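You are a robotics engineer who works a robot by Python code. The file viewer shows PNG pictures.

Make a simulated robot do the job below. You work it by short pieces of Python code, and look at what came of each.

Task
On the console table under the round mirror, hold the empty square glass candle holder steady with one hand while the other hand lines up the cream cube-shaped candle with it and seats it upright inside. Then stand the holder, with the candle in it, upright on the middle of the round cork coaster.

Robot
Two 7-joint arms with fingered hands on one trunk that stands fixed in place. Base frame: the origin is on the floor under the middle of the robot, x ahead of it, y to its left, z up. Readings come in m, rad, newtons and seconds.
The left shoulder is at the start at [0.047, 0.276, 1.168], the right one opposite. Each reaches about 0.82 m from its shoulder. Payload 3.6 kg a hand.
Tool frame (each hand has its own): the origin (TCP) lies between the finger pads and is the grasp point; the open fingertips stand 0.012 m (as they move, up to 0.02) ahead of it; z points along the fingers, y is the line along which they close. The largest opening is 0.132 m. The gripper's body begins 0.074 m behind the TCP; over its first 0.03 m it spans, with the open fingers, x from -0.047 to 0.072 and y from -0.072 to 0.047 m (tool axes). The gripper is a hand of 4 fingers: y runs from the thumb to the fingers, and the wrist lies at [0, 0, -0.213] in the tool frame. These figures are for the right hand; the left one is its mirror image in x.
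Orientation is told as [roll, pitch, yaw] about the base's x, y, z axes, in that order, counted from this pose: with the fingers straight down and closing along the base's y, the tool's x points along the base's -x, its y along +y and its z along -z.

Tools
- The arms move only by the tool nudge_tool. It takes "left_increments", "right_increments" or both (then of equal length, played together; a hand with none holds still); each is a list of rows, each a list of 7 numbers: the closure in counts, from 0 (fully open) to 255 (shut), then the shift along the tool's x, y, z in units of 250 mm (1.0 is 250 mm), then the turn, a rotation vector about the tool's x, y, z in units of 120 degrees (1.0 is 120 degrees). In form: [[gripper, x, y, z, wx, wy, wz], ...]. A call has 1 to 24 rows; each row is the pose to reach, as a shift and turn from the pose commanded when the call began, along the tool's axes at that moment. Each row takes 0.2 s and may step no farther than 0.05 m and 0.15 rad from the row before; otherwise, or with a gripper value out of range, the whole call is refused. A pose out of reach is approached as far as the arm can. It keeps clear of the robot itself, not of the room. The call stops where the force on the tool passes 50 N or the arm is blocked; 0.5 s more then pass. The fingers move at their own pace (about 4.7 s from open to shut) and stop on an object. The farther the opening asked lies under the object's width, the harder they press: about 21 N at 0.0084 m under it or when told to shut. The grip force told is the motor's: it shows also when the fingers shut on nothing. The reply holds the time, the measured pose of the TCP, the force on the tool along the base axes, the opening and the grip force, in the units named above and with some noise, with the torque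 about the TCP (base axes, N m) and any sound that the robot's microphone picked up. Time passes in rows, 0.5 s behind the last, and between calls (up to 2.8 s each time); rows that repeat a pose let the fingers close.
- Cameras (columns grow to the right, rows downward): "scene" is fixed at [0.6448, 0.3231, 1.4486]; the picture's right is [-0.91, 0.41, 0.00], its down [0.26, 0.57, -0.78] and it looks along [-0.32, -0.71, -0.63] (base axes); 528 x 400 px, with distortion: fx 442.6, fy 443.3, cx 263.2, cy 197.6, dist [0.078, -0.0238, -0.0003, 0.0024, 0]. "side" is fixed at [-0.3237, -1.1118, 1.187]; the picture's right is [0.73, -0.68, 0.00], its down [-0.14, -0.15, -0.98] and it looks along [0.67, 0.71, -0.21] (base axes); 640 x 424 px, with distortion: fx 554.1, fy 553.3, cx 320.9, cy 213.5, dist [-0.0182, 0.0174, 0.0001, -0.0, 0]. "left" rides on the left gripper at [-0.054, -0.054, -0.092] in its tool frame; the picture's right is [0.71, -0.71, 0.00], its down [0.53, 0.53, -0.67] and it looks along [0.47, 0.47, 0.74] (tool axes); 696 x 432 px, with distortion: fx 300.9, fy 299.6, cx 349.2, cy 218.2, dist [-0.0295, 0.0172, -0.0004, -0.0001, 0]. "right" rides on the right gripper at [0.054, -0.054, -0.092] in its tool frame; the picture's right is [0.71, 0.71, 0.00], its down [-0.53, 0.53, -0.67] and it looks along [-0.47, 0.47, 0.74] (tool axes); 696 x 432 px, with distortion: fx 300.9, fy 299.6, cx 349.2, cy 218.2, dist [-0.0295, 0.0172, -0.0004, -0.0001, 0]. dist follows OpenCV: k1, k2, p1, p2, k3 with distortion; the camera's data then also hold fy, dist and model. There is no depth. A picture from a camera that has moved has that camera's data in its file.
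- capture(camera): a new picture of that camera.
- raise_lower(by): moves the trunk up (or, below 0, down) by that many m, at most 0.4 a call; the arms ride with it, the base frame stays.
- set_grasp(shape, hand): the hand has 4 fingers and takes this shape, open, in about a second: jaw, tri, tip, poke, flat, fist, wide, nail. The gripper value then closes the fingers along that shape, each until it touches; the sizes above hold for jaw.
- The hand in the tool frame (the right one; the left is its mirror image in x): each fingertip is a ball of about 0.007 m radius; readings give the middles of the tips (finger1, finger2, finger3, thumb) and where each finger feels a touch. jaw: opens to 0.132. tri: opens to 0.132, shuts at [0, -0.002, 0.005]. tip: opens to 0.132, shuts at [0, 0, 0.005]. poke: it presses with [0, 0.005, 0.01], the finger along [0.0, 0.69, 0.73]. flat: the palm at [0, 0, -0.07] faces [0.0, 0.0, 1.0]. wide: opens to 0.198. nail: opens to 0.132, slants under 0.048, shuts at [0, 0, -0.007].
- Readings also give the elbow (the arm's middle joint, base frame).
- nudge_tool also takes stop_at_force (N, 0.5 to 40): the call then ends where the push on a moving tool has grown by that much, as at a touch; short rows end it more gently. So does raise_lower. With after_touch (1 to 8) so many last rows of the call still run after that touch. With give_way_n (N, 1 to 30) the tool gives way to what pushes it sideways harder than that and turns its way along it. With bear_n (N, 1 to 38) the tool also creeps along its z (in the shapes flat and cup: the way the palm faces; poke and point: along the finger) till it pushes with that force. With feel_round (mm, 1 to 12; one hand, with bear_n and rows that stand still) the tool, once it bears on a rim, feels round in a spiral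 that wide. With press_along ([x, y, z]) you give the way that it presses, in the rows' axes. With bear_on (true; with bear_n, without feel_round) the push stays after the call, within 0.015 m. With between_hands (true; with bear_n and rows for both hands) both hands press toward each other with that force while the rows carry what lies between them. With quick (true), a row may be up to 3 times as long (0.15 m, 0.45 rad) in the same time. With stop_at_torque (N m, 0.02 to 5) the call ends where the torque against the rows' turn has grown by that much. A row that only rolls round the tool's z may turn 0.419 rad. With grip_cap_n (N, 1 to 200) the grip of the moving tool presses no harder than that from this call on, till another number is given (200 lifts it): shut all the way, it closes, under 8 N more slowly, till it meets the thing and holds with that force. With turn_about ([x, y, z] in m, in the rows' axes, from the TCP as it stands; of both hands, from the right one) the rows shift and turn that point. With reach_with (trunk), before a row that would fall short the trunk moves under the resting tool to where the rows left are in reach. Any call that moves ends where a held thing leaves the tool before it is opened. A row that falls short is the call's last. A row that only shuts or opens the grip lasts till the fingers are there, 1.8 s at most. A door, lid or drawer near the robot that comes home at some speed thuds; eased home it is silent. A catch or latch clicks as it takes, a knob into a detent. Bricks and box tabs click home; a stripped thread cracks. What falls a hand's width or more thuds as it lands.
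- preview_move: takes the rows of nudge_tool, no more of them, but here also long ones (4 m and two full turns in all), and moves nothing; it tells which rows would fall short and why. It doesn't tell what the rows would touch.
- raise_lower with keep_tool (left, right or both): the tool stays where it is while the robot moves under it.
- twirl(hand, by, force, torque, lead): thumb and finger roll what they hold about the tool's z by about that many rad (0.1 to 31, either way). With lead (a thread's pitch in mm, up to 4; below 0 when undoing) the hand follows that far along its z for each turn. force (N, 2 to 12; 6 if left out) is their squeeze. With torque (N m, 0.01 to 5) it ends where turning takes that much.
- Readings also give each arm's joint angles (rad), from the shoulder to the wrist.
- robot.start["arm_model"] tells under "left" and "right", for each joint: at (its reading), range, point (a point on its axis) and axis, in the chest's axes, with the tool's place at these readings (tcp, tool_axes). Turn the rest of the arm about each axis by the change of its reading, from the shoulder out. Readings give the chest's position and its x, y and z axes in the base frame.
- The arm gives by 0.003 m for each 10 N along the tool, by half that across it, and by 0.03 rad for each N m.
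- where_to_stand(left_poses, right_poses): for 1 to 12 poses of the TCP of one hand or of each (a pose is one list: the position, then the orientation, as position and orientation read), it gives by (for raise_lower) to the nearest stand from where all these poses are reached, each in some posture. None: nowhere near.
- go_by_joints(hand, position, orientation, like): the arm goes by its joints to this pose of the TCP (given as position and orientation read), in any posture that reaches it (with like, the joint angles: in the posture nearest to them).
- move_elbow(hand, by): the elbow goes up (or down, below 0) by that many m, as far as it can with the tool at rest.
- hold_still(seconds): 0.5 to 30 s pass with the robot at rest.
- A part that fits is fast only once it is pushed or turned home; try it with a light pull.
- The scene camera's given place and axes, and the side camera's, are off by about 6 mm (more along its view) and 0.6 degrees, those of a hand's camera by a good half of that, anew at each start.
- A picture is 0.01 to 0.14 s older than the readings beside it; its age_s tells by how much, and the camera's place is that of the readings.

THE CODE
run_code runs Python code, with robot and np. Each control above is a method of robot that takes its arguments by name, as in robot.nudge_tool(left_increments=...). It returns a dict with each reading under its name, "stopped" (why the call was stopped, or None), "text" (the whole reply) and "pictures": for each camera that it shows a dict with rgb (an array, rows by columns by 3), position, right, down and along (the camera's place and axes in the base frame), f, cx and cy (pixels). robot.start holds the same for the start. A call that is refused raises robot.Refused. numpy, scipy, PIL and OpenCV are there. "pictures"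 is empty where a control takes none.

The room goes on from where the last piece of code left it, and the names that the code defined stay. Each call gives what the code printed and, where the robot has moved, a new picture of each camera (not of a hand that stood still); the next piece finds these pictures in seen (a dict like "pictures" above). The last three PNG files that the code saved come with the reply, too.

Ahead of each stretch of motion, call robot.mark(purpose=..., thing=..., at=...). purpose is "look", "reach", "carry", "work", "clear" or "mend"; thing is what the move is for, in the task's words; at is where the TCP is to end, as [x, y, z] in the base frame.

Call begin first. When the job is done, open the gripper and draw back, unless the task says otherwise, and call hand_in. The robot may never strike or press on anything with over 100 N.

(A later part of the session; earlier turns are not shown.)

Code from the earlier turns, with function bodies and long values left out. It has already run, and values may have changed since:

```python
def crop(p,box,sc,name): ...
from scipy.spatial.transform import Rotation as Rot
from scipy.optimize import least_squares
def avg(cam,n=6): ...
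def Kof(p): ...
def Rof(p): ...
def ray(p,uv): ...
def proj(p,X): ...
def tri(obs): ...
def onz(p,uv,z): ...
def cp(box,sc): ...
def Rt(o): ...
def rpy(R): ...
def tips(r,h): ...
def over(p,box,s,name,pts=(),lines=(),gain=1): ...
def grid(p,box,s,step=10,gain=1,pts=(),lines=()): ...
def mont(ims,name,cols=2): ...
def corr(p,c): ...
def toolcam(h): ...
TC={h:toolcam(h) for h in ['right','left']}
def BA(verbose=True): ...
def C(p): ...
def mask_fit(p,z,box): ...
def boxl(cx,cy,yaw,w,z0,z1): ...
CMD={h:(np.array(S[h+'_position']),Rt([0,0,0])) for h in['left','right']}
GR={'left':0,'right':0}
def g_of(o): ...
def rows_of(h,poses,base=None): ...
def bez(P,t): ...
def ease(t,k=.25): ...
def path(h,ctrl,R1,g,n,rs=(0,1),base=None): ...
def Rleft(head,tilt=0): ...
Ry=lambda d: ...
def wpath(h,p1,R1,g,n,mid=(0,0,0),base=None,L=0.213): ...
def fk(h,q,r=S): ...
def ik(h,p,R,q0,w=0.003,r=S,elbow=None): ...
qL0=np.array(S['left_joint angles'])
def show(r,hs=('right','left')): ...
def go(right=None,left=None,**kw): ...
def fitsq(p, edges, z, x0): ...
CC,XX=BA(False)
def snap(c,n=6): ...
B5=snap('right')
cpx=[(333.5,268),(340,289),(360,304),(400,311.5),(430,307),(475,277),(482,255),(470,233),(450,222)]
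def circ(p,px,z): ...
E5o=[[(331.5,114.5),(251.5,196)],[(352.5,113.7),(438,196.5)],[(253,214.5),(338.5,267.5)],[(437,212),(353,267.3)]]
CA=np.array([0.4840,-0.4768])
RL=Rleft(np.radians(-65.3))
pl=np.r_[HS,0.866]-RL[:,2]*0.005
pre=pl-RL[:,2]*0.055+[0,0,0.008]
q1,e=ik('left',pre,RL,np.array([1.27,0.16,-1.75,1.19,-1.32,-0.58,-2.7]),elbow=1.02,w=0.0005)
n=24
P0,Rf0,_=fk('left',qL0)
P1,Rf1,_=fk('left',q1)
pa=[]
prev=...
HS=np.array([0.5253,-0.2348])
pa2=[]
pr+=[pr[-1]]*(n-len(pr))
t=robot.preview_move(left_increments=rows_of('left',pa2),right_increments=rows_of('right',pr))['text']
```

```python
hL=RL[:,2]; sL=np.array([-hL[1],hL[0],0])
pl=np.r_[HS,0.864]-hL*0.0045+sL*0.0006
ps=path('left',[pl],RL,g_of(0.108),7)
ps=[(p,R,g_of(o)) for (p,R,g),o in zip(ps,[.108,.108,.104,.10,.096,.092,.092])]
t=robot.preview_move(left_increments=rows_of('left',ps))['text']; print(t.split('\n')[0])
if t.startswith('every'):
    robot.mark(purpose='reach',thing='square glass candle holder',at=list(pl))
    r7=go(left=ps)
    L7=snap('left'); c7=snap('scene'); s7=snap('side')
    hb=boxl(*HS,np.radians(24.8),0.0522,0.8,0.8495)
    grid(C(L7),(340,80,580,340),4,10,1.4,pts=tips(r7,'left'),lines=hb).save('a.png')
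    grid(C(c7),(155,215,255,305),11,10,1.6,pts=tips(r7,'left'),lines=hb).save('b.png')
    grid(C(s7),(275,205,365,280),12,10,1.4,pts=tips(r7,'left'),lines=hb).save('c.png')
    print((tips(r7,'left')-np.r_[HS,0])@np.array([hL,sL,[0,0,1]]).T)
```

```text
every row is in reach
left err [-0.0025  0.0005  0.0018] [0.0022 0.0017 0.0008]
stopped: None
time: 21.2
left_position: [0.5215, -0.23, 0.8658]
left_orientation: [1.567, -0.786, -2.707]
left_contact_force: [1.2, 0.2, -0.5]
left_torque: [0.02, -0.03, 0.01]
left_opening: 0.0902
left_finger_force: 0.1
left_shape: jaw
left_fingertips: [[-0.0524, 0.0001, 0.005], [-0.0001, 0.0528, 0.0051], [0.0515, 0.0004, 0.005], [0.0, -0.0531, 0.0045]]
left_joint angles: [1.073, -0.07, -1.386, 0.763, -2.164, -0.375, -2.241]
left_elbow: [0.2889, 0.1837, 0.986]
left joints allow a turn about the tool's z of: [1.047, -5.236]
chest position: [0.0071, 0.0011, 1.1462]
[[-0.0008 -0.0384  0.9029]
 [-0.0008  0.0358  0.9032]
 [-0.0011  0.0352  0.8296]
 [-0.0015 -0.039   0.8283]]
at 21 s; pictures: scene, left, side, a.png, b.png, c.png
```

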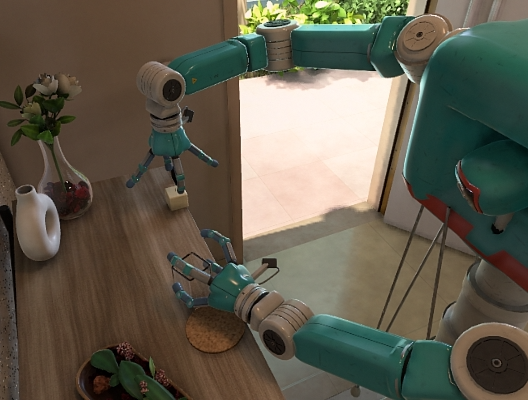

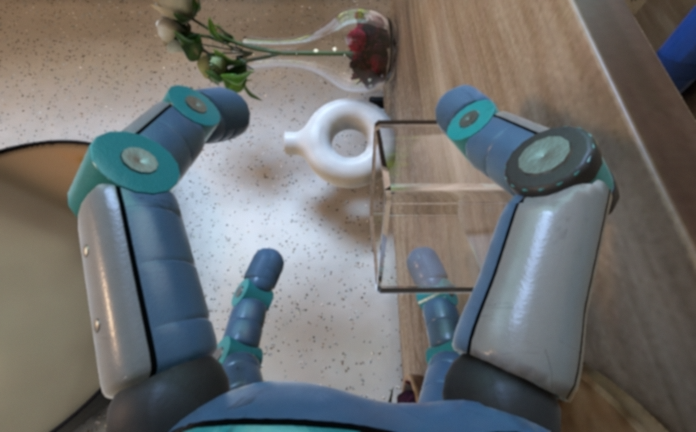

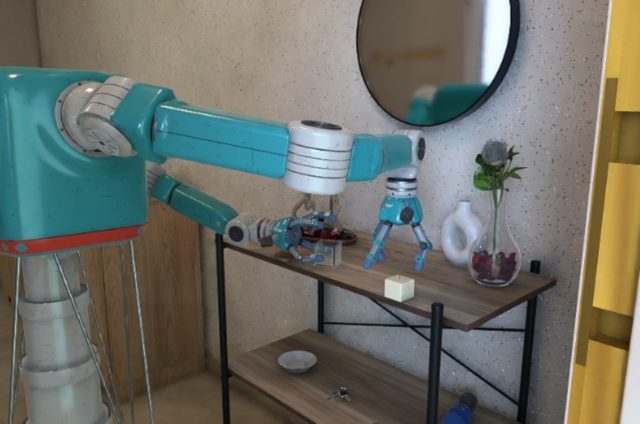

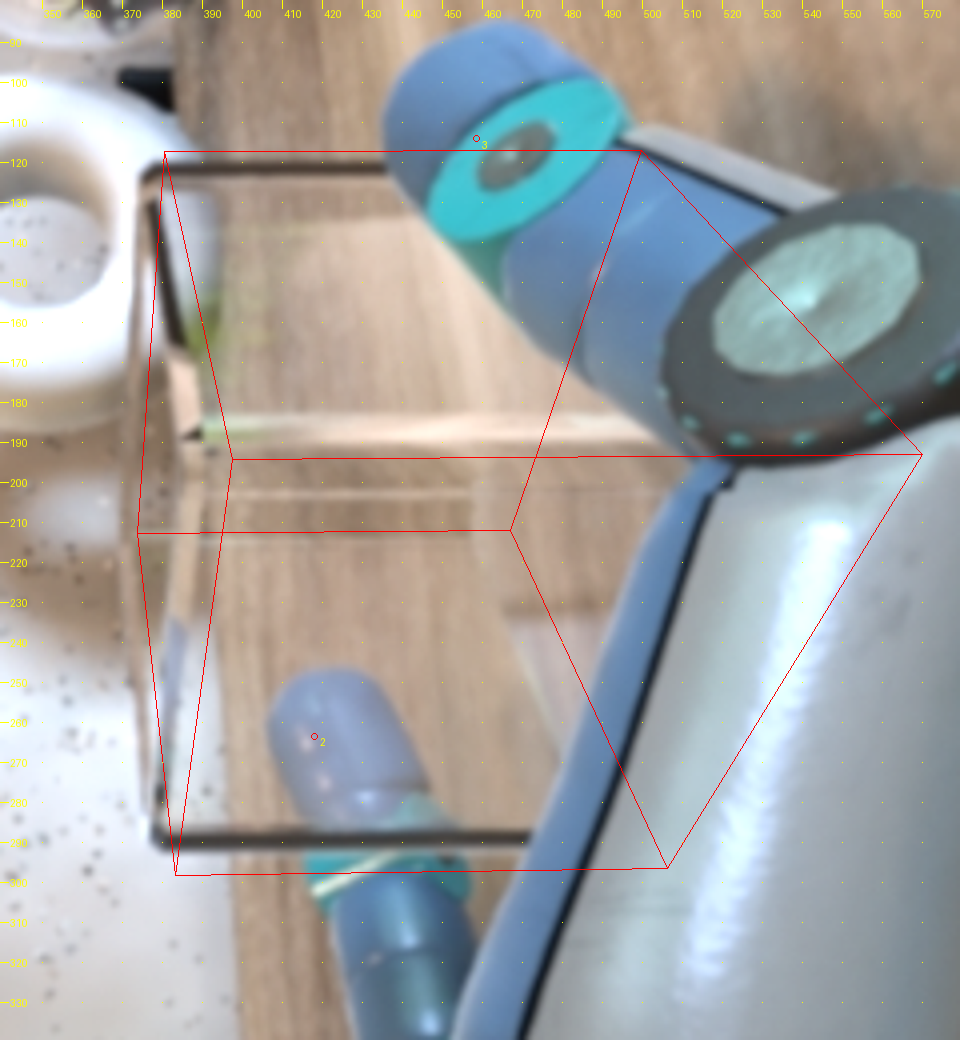

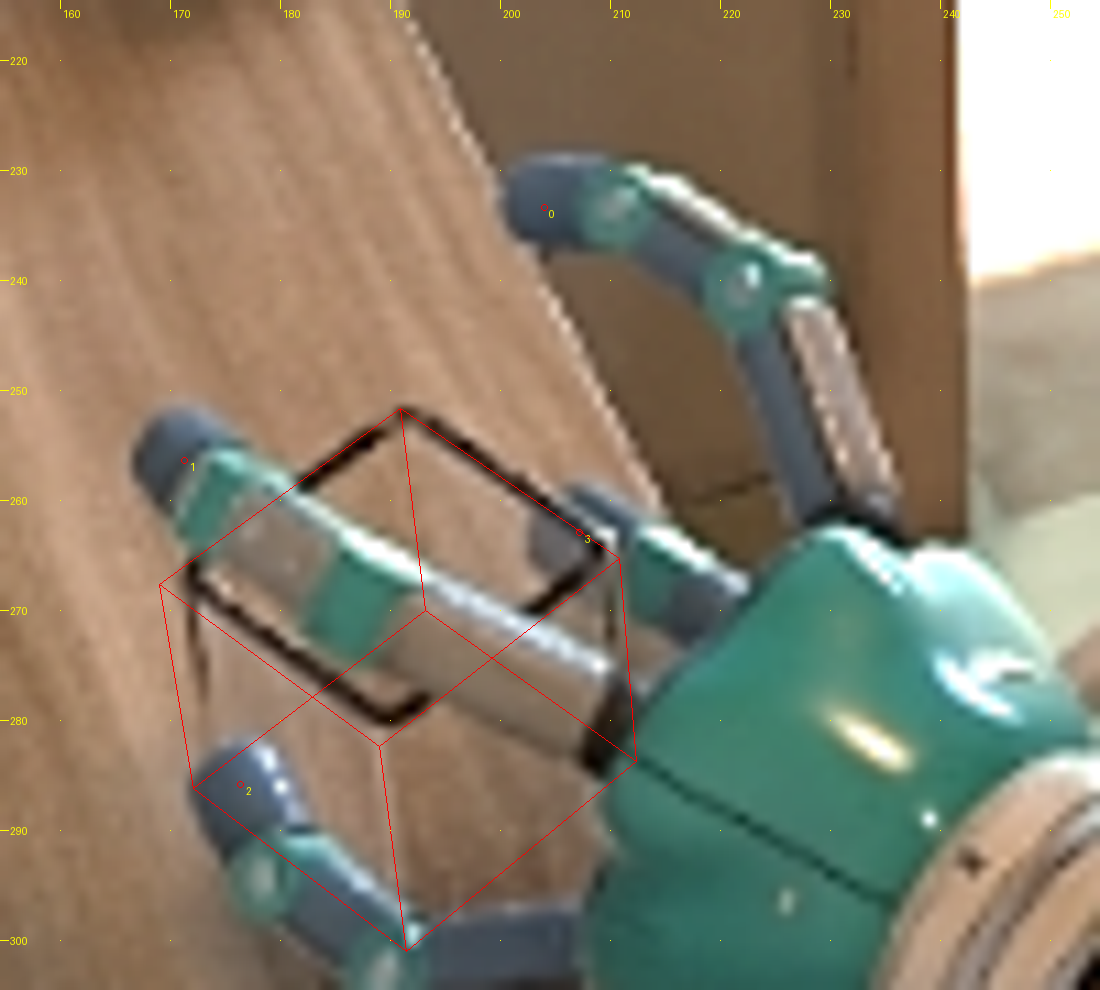

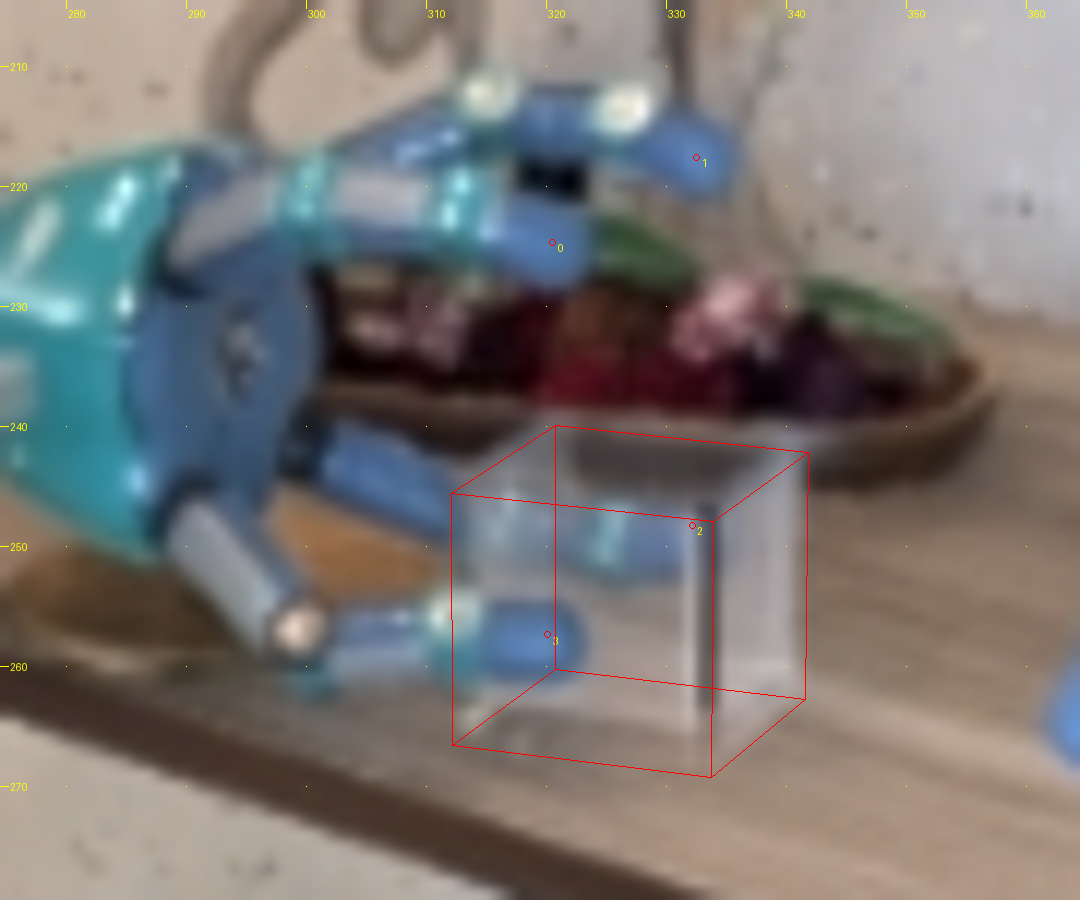

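```python
pl=pl+sL*0.0015+hL*0.002+[0,0,0.001]
robot.mark(purpose='reach',thing='square glass candle holder',at=list(pl))
r8=go(left=[(pl,RL,g_of(o)) for o in(0.086,0.081,0.076,0.072,0.072,0.072)],grip_cap_n=18)
def lookL(r,hb):
    global L8,c8,s8
    L8=snap('left'); c8=snap('scene'); s8=snap('side')
    grid(C(L8),(340,80,580,340),4,10,1.4,pts=tips(r,'left'),lines=hb).save('a.png')
    grid(C(c8),(155,215,255,305),11,10,1.6,pts=tips(r,'left'),lines=hb).save('b.png')
    grid(C(s8),(275,205,365,280),12,10,1.4,pts=tips(r,'left'),lines=hb).save('c.png')
    print((tips(r,'left')-np.r_[HS,0])@np.array([hL,sL,[0,0,1]]).T)
lookL(r8,hb)
```

```text
left err [-0.001   0.0001  0.0008] [0.0035 0.0023 0.0014]
stopped: None
time: 23.6
left_position: [0.5252, -0.2316, 0.8658]
left_orientation: [1.565, -0.786, -2.705]
left_contact_force: [-0.7, -0.3, -0.2]
left_mean force: [-0.12, 0.12, -0.15]
left_torque: [-0.05, 0.0, -0.02]
left_opening: 0.0707
left_finger_force: 1.4
left_shape: jaw
left_fingertips: [[-0.0376, 0.0003, 0.0047], [0.0004, 0.038, 0.0048], [0.0452, 0.0003, 0.0067], [0.0004, -0.0435, 0.0065]]
left_touch: [-, -, [0.0412, -0.0031, 0.0052], [0.0026, -0.0402, 0.0061]]
left_joint angles: [1.084, -0.077, -1.395, 0.744, -2.166, -0.38, -2.224]
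left_elbow: [0.2893, 0.182, 0.989]
left joints allow a turn about the tool's z of: [1.047, -5.236]
chest position: [0.0072, 0.0011, 1.1462]
[[ 0.0019 -0.0251  0.8926]
 [ 0.0019  0.0284  0.8924]
 [ 0.0036  0.0334  0.834 ]
 [ 0.0035 -0.0292  0.8348]]
at 24 s; pictures: scene, left, side, a.png, b.png, c.png
```

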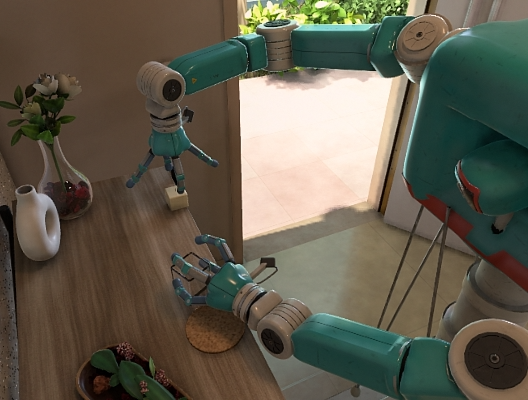

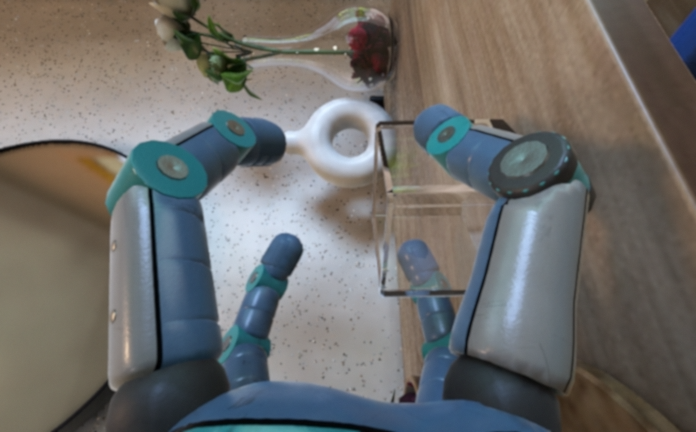

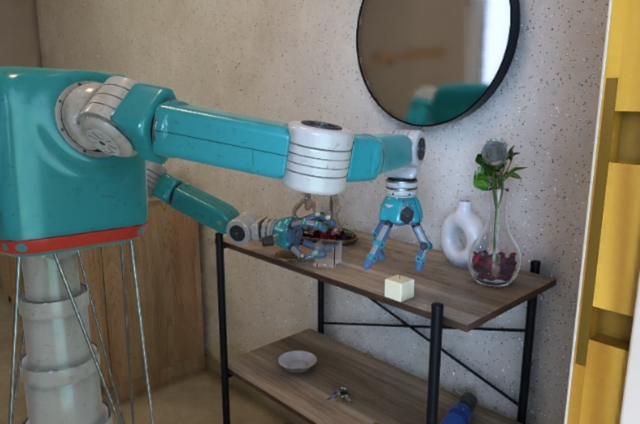

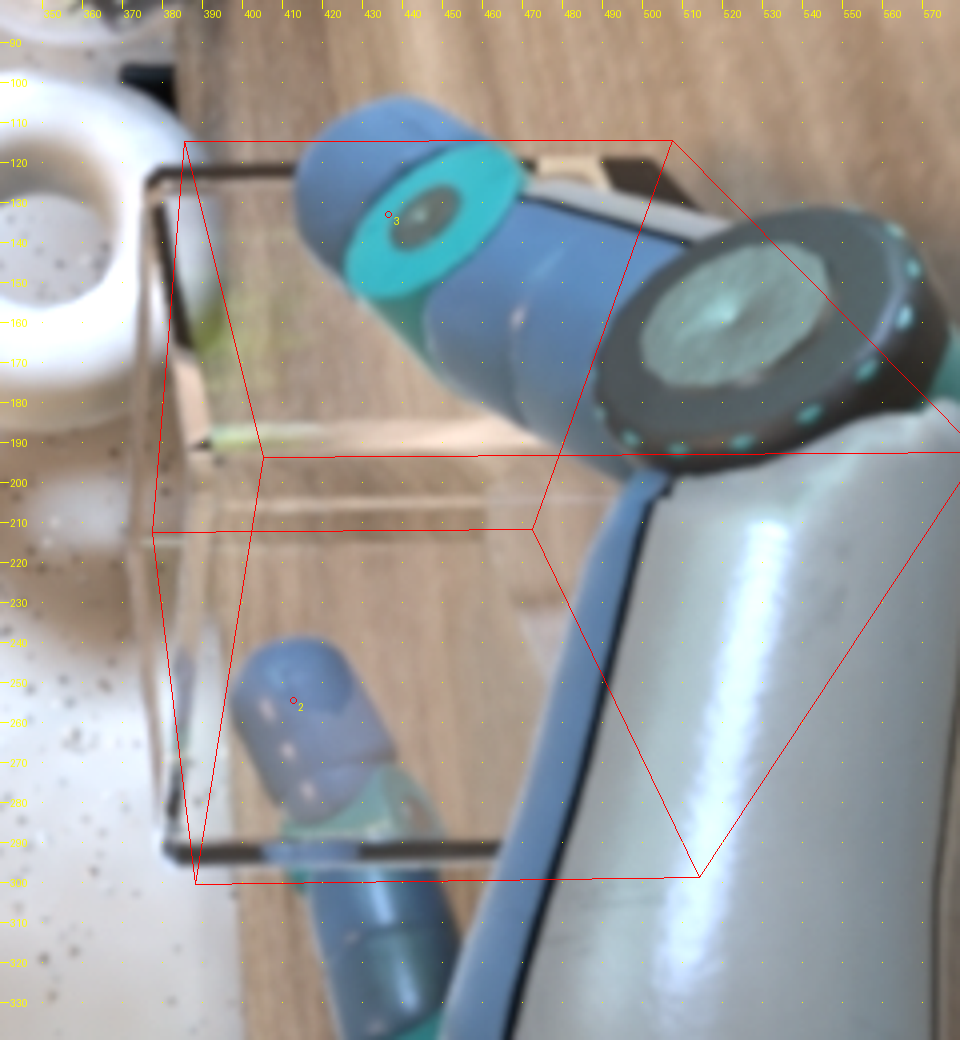

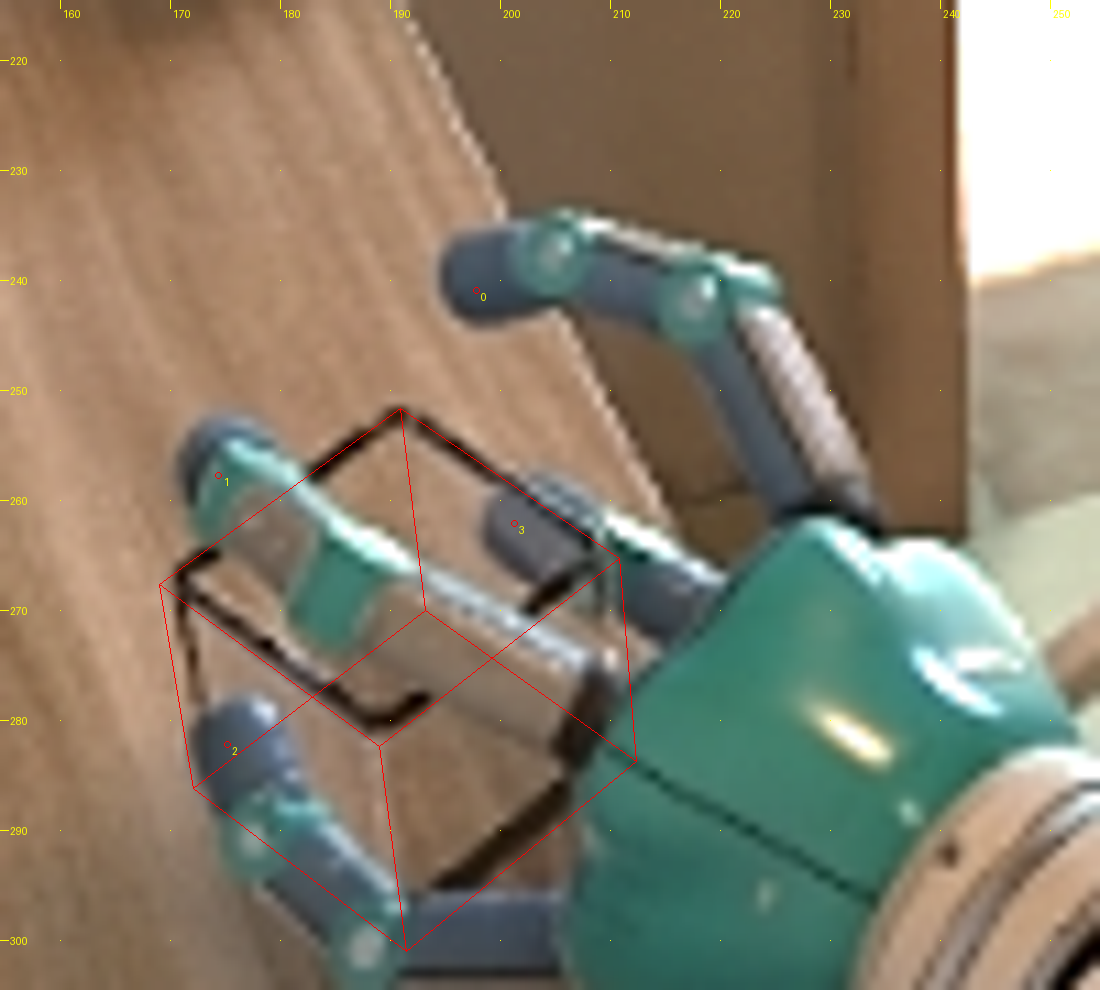

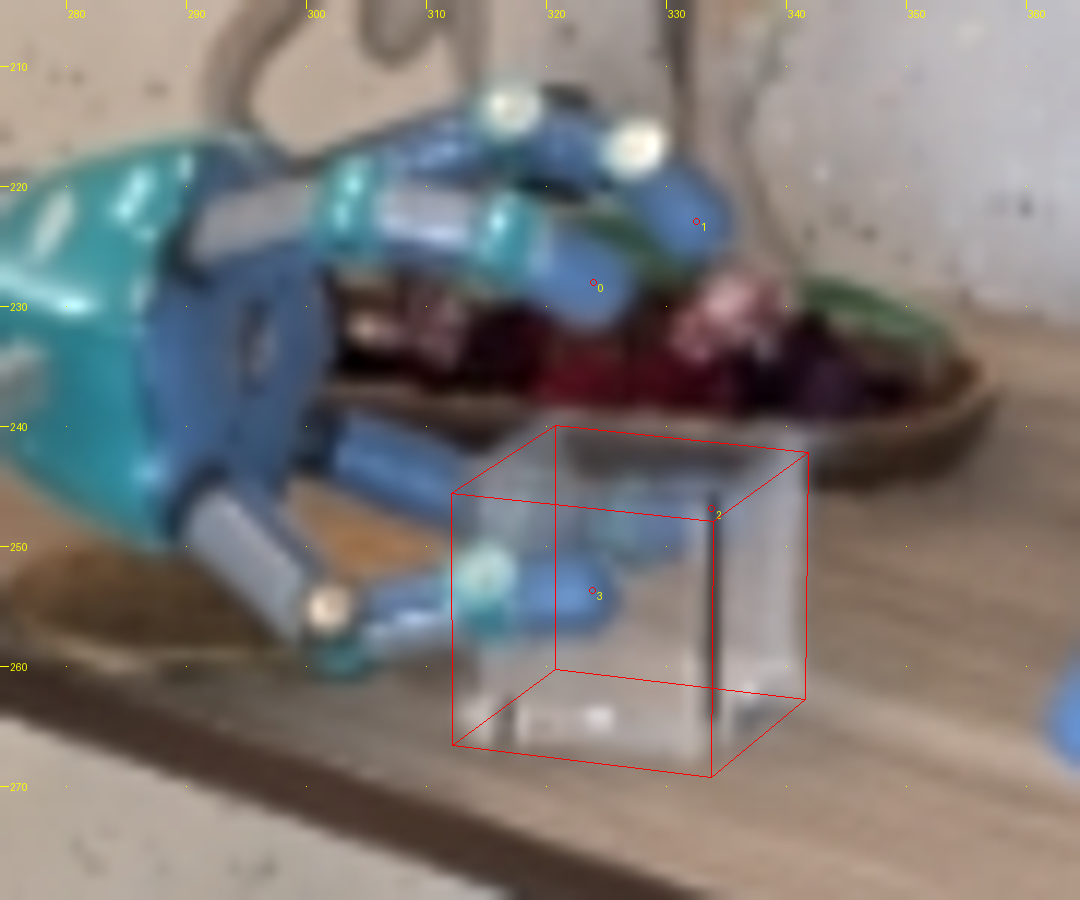

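```python
p_old=pl.copy(); pl=pl-hL*0.0015+[0,0,0.0085]
robot.mark(purpose='mend',thing='square glass candle holder',at=list(pl))
up=np.array([0,0,1.])
r9=go(left=[(p_old,RL,g_of(0.086)),((p_old+pl)/2,RL,g_of(0.086)),(pl+up*0.001,RL,g_of(0.086)),(pl+up*0.001,RL,g_of(0.086)),(pl+up*0.001,RL,g_of(0.080)),(pl+up*0.0005,RL,g_of(0.076)),(pl,RL,g_of(0.071)),(pl,RL,g_of(0.071)),(pl,RL,g_of(0.071))])
lookL(r9,hb)
```

```text
left err [-0.0023  0.0017  0.0028] [0.0022 0.0017 0.0018]
stopped: None
time: 27.0
left_position: [0.5232, -0.2286, 0.8763]
left_orientation: [1.567, -0.786, -2.706]
left_contact_force: [-0.1, 0.4, 0.7]
left_mean force: [0.29, 0.43, 0.65]
left_torque: [-0.01, 0.02, -0.01]
left_opening: 0.0731
left_finger_force: 2.8
left_shape: jaw
left_fingertips: [[-0.0403, 0.0004, 0.0046], [-0.0006, 0.0402, 0.0051], [0.0442, -0.0003, 0.0047], [0.0, -0.0448, 0.0052]]
left_touch: [-, -, [0.0398, -0.0035, 0.0048], [0.0042, -0.0416, 0.0048]]
left_joint angles: [1.075, -0.047, -1.356, 0.812, -2.154, -0.339, -2.269]
left_elbow: [0.2924, 0.1928, 0.9879]
left joints allow a turn about the tool's z of: [1.047, -5.411]
chest position: [0.0071, 0.0012, 1.1462]
[[-0.0018 -0.0275  0.9051]
 [-0.0014  0.0287  0.9051]
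 [-0.002   0.0317  0.8448]
 [-0.0013 -0.031   0.8446]]
at 27 s; pictures: scene, left, side, a.png, b.png, c.png
```

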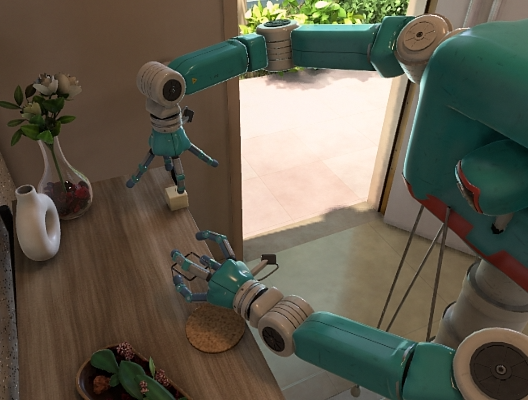

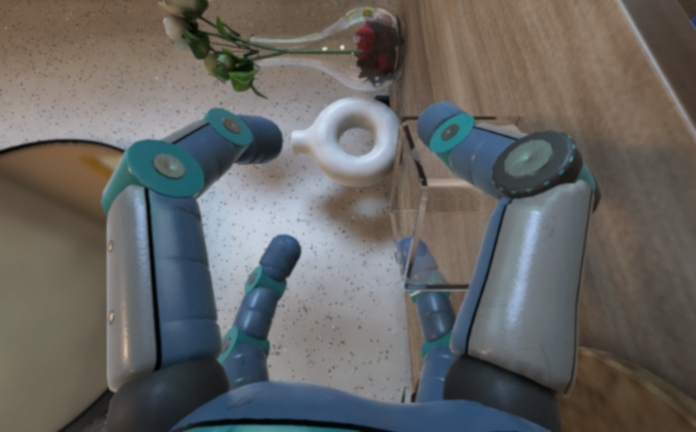

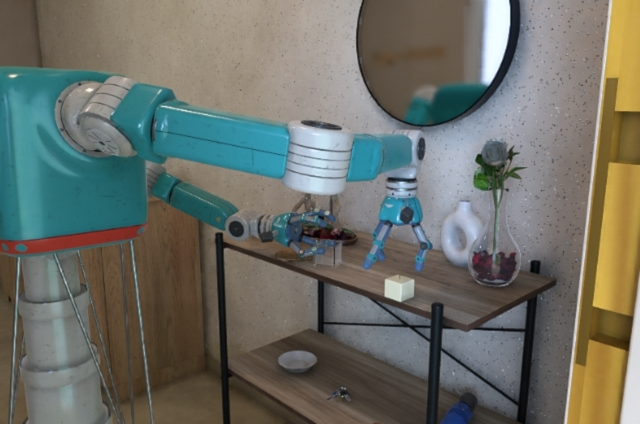

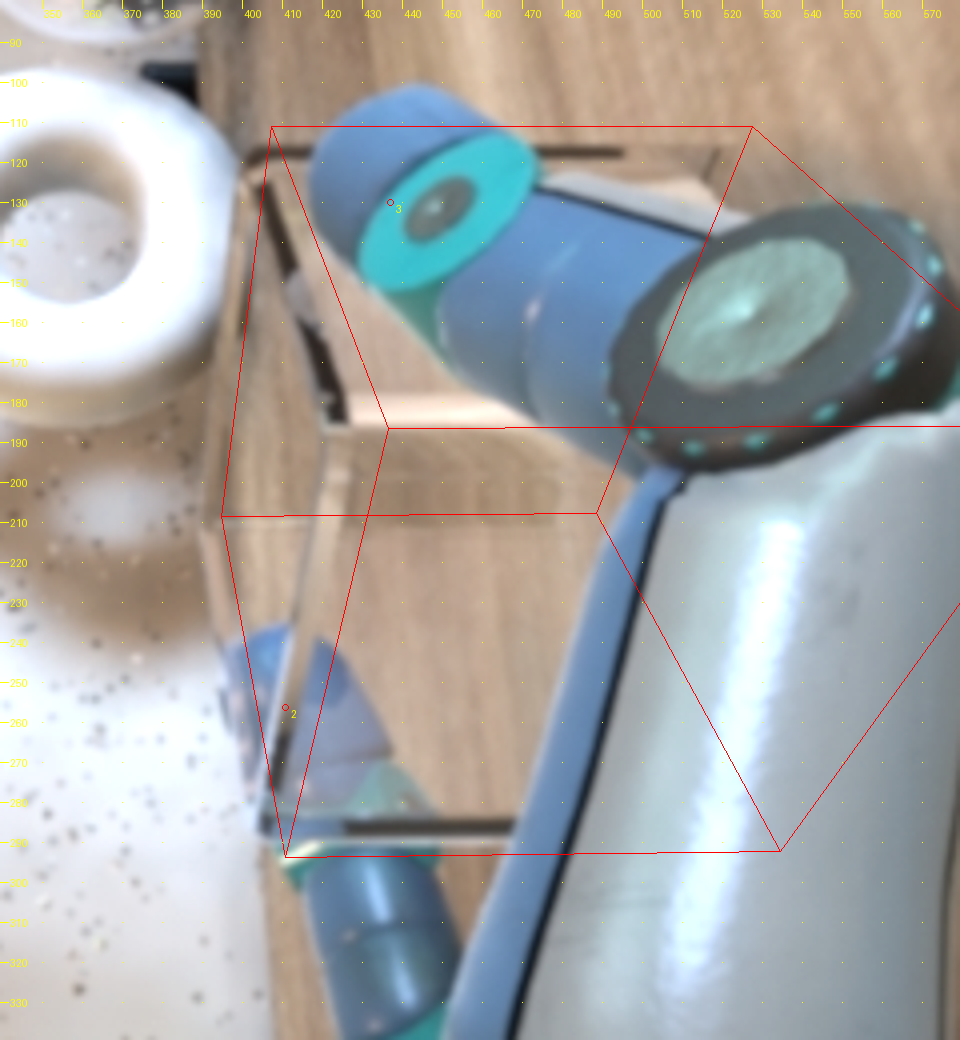

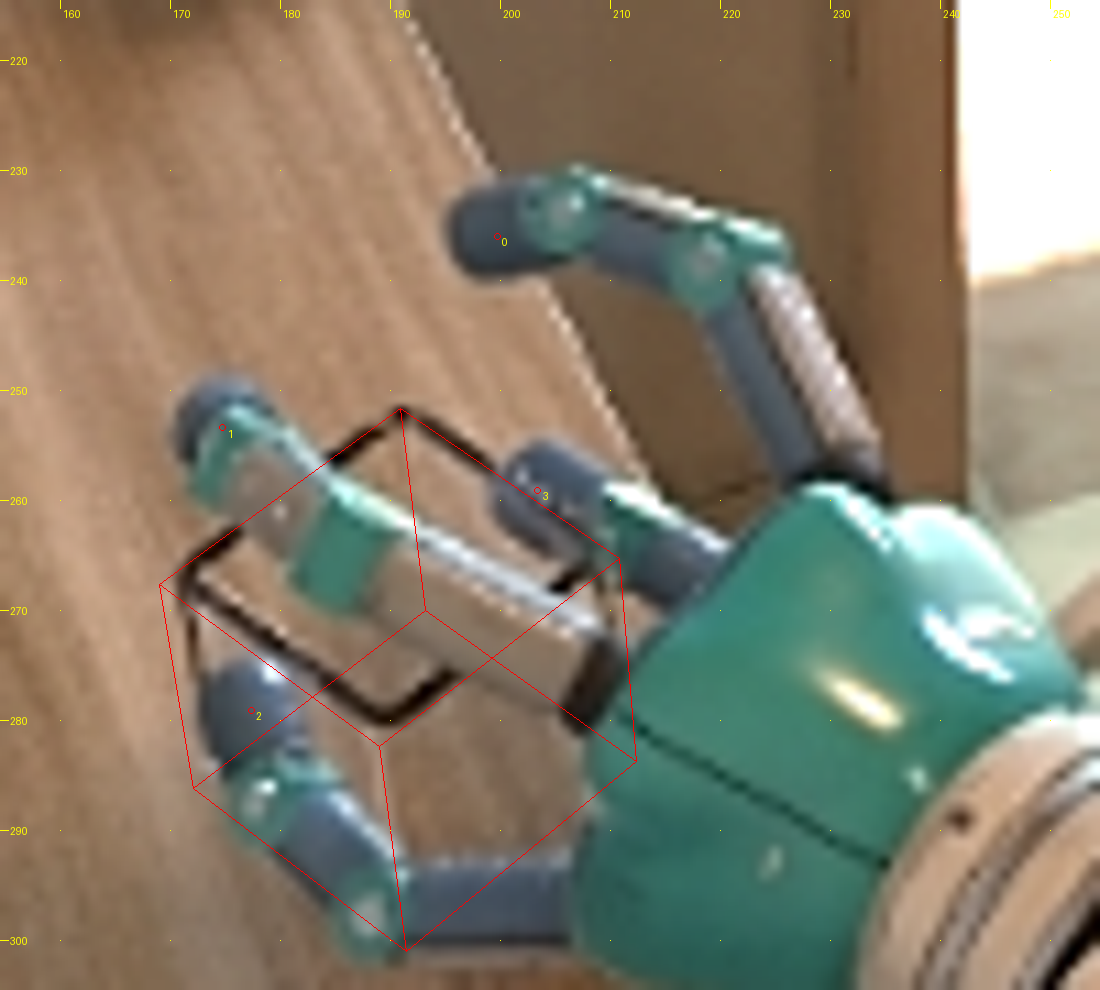

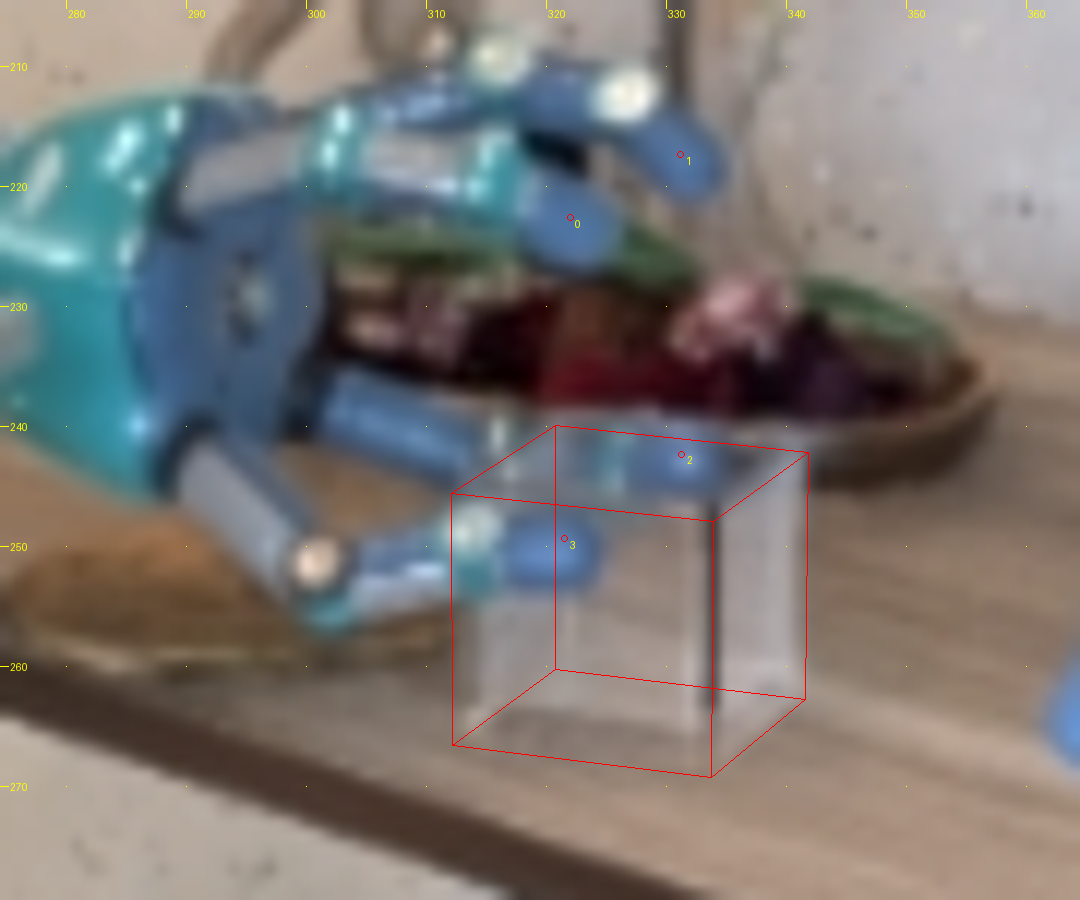

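```python
pg=np.array([0.4838,-0.4781,0.8335])
robot.mark(purpose='reach',thing='cream cube-shaped candle',at=list(pg))
ps=path('right',[pg],Ry(0),g_of(0.056),6)
ps+=[(pg,Ry(0),g_of(0.025))]*3
r10=go(right=ps,grip_cap_n=16)
print(r10['left_finger_force'],r10['left_fingertips'],r10.get('left_touch'))
B10=snap('right'); s10=snap('side')
cb=boxl(0.4836,-0.4765,0,0.04,0.8,0.836)
grid(C(B10),(230,70,460,280),5,10,1.2,pts=tips(r10,'right')[[1,3]],lines=cb).save('a.png')
grid(C(s10),(360,245,440,310),12,10,1.2,pts=tips(r10,'right'),lines=cb).save('b.png')
```

```text
right err [ 0.0009 -0.0003  0.001 ] [-0.003 -0.     0.003]
stopped: None
time: 30.2
right_position: [0.4847, -0.4784, 0.8345]
right_orientation: [-0.003, 0.0, 0.003]
right_contact_force: [-0.6, 0.2, -0.1]
right_mean force: [0.03, -0.25, -0.07]
right_torque: [-0.01, 0.01, -0.01]
right_opening: 0.038
right_finger_force: 16.3
right_shape: tip
right_fingertips: [[0.0833, -0.0001, 0.0015], [-0.0001, 0.0236, 0.0049], [-0.0837, -0.0004, 0.0013], [0.0001, -0.0247, 0.0055]]
right_touch: [-, [0.0, 0.0211, 0.0053], -, [0.0004, -0.0209, 0.0047]]
right_joint angles: [0.775, 1.185, -0.789, 1.412, -1.78, 1.475, 1.892]
right_elbow: [0.1998, -0.5401, 1.0832]
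right joints allow a turn about the tool's z of: [1.047, -4.887]
chest position: [0.0071, 0.0012, 1.1462]
6.5 [[-0.0409, -0.0003, 0.0047], [-0.0006, 0.0402, 0.0051], [0.0442, -0.0003, 0.0047], [0.0, -0.0448, 0.0052]] [None, None, [0.0401, -0.0042, 0.0051], [0.0037, -0.0412, 0.0055]]
at 30 s; pictures: scene, right, side, a.png, b.png
```

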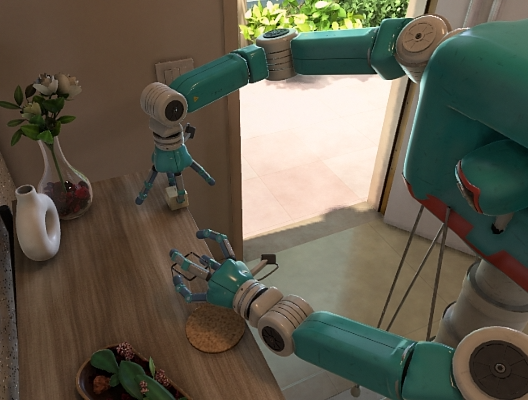

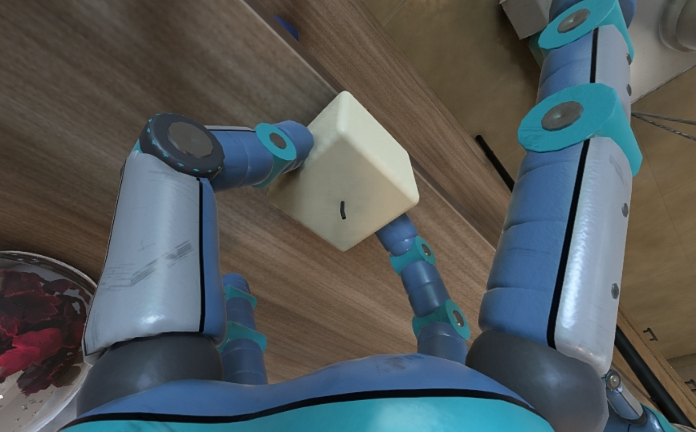

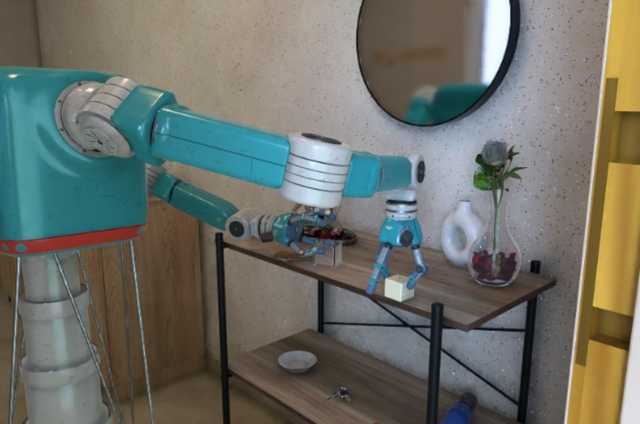

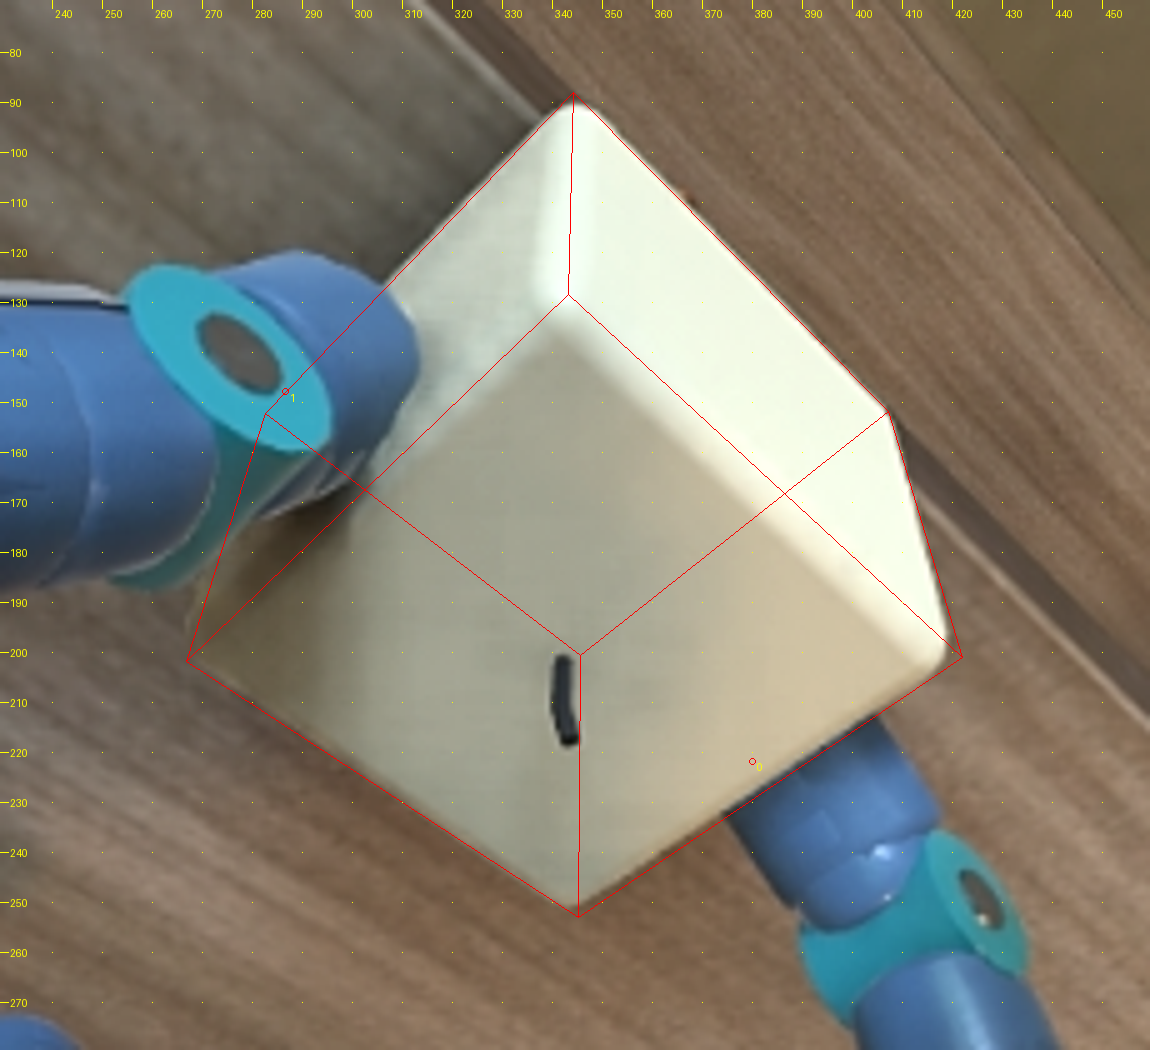

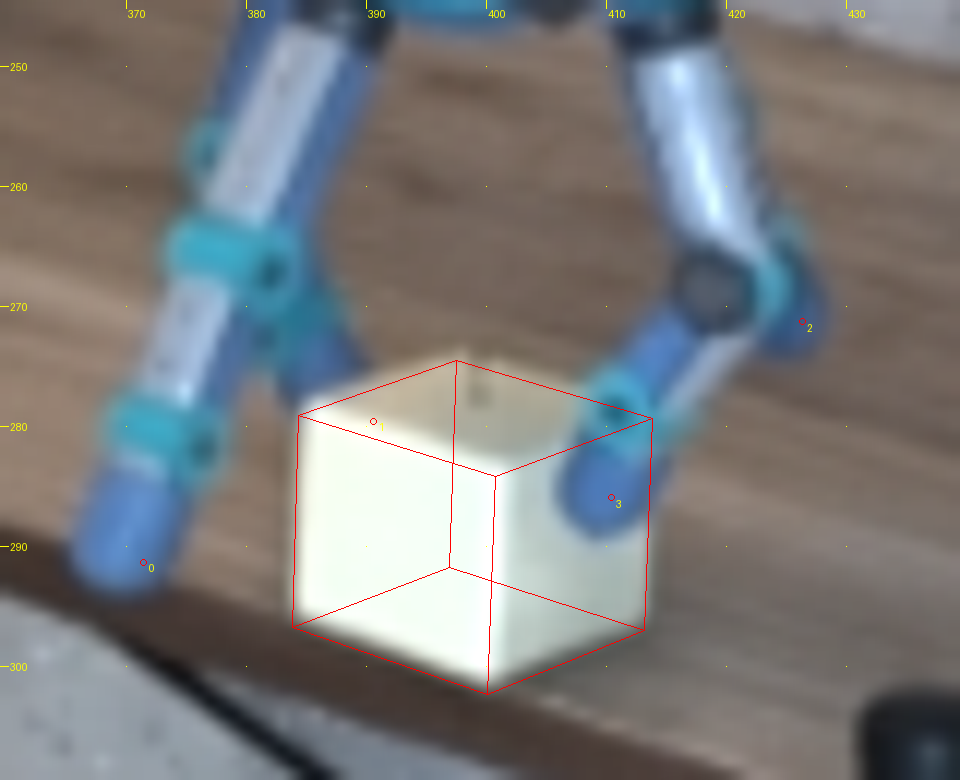

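```python
def tplane(h,uv,ax,val):
    o,d=ray(corr(TC[h],CC[h]),uv); return o+d*(val-o[ax])/d[ax]
print('R f1 knuckle',[tplane('right',u,1,-0.0085) for u in[(562,115.5),(554.2,117.2),(570.5,113),(505,134),(597,106)]], 'distal',tplane('right',(573,20),1,-0.007))
print('R th knuckle',tplane('right',(191,139),0,0.010),'distal',tplane('right',(277.5,140),0,0.007))
print('L f1 knuckle',tplane('left',(168,165),1,-0.0085),'distal',tplane('left',(231,126),1,-0.007))
def chain(dirv,pts): 
    return [np.r_[np.array(dirv)*r_,z_] for r_,z_ in pts]
def spheres(chains,rad=(0.0105,0.0095,0.008,0.0075)):
    out=[]
    for ch in chains:
        for i in range(3):
            for t in np.linspace(0,1,9): out.append(np.r_[ch[i]*(1-t)+ch[i+1]*t,rad[i]*(1-t)+rad[i+1]*t])
    return np.array(out)
k=tplane('right',(562,115.5),1,-0.0085);d_=tplane('right',(573,20),1,-0.007)
spread=[(0.033,-0.075),(k[0],k[2]),(d_[0],d_[2]),(0.0835,0.0015)]
k=tplane('right',(191,139),0,0.010);d_=tplane('right',(277.5,140),0,0.007)
pinch=[(0.033,-0.075),(-k[1],k[2]),(-d_[1],d_[2]),(0.0245,0.005)]
SR=spheres([chain((1,0),spread),chain((-1,0),spread),chain((0,1),pinch),chain((0,-1),pinch)])
SR=np.vstack([SR]+[[0.034*np.cos(t),0.034*np.sin(t),-0.082,0.012] for t in np.linspace(0,6.28,24)])
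k=tplane('left',(168,165),1,-0.0085);d_=tplane('left',(231,126),1,-0.007)
lup=[(0.033,-0.075),(-k[0],k[2]),(-d_[0],d_[2]),(0.0403,0.005)]; llo=[(r_+e,z_) for (r_,z_),e in zip(lup,(0,.002,.004,.0045))]
SL=spheres([chain((-1,0),lup),chain((0,1),lup),chain((1,0),llo),chain((0,-1),llo)])
SL=np.vstack([SL]+[[0.034*np.cos(t),0.034*np.sin(t),-0.082,0.012] for t in np.linspace(0,6.28,24)]+[[-0.06,-0.06,-0.10,0.025]])
def world(Sx,p,R): return np.c_[Sx[:,:3]@R.T+p,Sx[:,3]]
WL=world(SL,np.array(r10['left_position']),Rt(r10['left_orientation']))
def clear(p,R):
    W=world(SR,p,R); D=np.linalg.norm(W[:,None,:3]-WL[None,:,:3],axis=2)-W[:,None,3]-WL[None,:,3]
    l=(WL[:,:3]-p)@R-[0,0,0.0165]; dc=np.linalg.norm(np.maximum(abs(l)-[.02,.02,.018],0),axis=1)-WL[:,3]
    return round(D.min(),4),round(dc.min(),4)
HC=np.r_[HS,0]+sL*0.0005
for hh,z in[(.08,.89),(.06,.89),(.04,.89),(.02,.89),(0,.89),(0,.88),(0,.87),(0,.865),(0,.862)]: print(hh,z,clear(HC+hL*hh+up*z,Ry(24.8)))
W=world(SR,np.array(r10['right_position']),Rt(r10['right_orientation']))
over(C(s10),(260,190,440,310),8,'a.png',lines=[W[i*27:(i+1)*27,:3] for i in range(4)]+[WL[i*27:(i+1)*27,:3] for i in range(4)])
stg=HC+hL*0.055+up*0.8895+[0,-0.0015,0]
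ps=path('right',[pg+[0.004,0,0.03],pg+[0.075,0.02,0.02],stg+hL*0.06,stg],Ry(24.8),GR['right'],16,rs=(0.12,0.8))
for p,R,g in ps: print(p,np.degrees(rpy(R)[2]).round(1),clear(p,R))
print(robot.preview_move(right_increments=rows_of('right',ps+[(HC+up*.89,Ry(24.8),GR['right']),(HC+up*.862,Ry(24.8),GR['right'])]))['text'])
```

```text
R f1 knuckle [array([ 0.0594, -0.0085, -0.0408]), array([ 0.0586, -0.0085, -0.04  ]), array([ 0.0604, -0.0085, -0.0415]), array([ 0.0515, -0.0085, -0.036 ]), array([ 0.0631, -0.0085, -0.0435])] distal [ 0.0743 -0.007  -0.0153]
R th knuckle [ 0.01   -0.0498 -0.0369] distal [ 0.007  -0.0334 -0.0111]
L f1 knuckle [-0.0553 -0.0085 -0.0375] distal [-0.0496 -0.007  -0.0096]
0.08 0.89 (np.float64(0.0285), np.float64(0.0527))
0.06 0.89 (np.float64(0.0171), np.float64(0.0336))
0.04 0.89 (np.float64(0.0116), np.float64(0.0159))
0.02 0.89 (np.float64(0.0155), np.float64(0.007))
0 0.89 (np.float64(0.0155), np.float64(0.007))
0 0.88 (np.float64(0.01), np.float64(0.0031))
0 0.87 (np.float64(0.0046), np.float64(0.003))
0 0.865 (np.float64(0.0021), np.float64(0.003))
0 0.862 (np.float64(0.0004), np.float64(0.003))
[ 0.4843 -0.478   0.8359] 0.0 (np.float64(0.1655), np.float64(0.2021))
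[ 0.4878 -0.4771  0.8422] 0.0 (np.float64(0.165), np.float64(0.201))
[ 0.4968 -0.4728  0.8491] 0.7 (np.float64(0.1595), np.float64(0.1966))
[ 0.5098 -0.4634  0.8548] 2.4 (np.float64(0.1497), np.float64(0.1876))
[ 0.523  -0.4498  0.8595] 5.2 (np.float64(0.1368), np.float64(0.1751))
[ 0.534  -0.4342  0.8636] 8.3 (np.float64(0.1227), np.float64(0.1612))
[ 0.5428 -0.4172  0.8676] 11.3 (np.float64(0.1079), np.float64(0.1466))
[ 0.5497 -0.3994  0.8715] 14.3 (np.float64(0.0927), np.float64(0.1312))
[ 0.5546 -0.3809  0.8754] 17.4 (np.float64(0.0773), np.float64(0.1155))
[ 0.5577 -0.362   0.8791] 20.4 (np.float64(0.062), np.float64(0.0994))
[ 0.5589 -0.3428  0.8827] 23.0 (np.float64(0.0472), np.float64(0.0829))
[ 0.5581 -0.3236  0.8859] 24.4 (np.float64(0.0338), np.float64(0.0658))
[ 0.5555 -0.3069  0.8881] 24.8 (np.float64(0.0245), np.float64(0.0505))
[ 0.5523 -0.2951  0.8892] 24.8 (np.float64(0.019), np.float64(0.0394))
[ 0.5497 -0.2883  0.8895] 24.8 (np.float64(0.0159), np.float64(0.0325))
[ 0.5487 -0.2861  0.8895] 24.8 (np.float64(0.0148), np.float64(0.0302))
every row is in reach
right fingertips at the last pose, as now bent (base frame): [[0.45, -0.269, 0.862], [0.515, -0.212, 0.858], [0.602, -0.199, 0.862], [0.536, -0.257, 0.858]]
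at 30 s; pictures: scene, side, a.png
```

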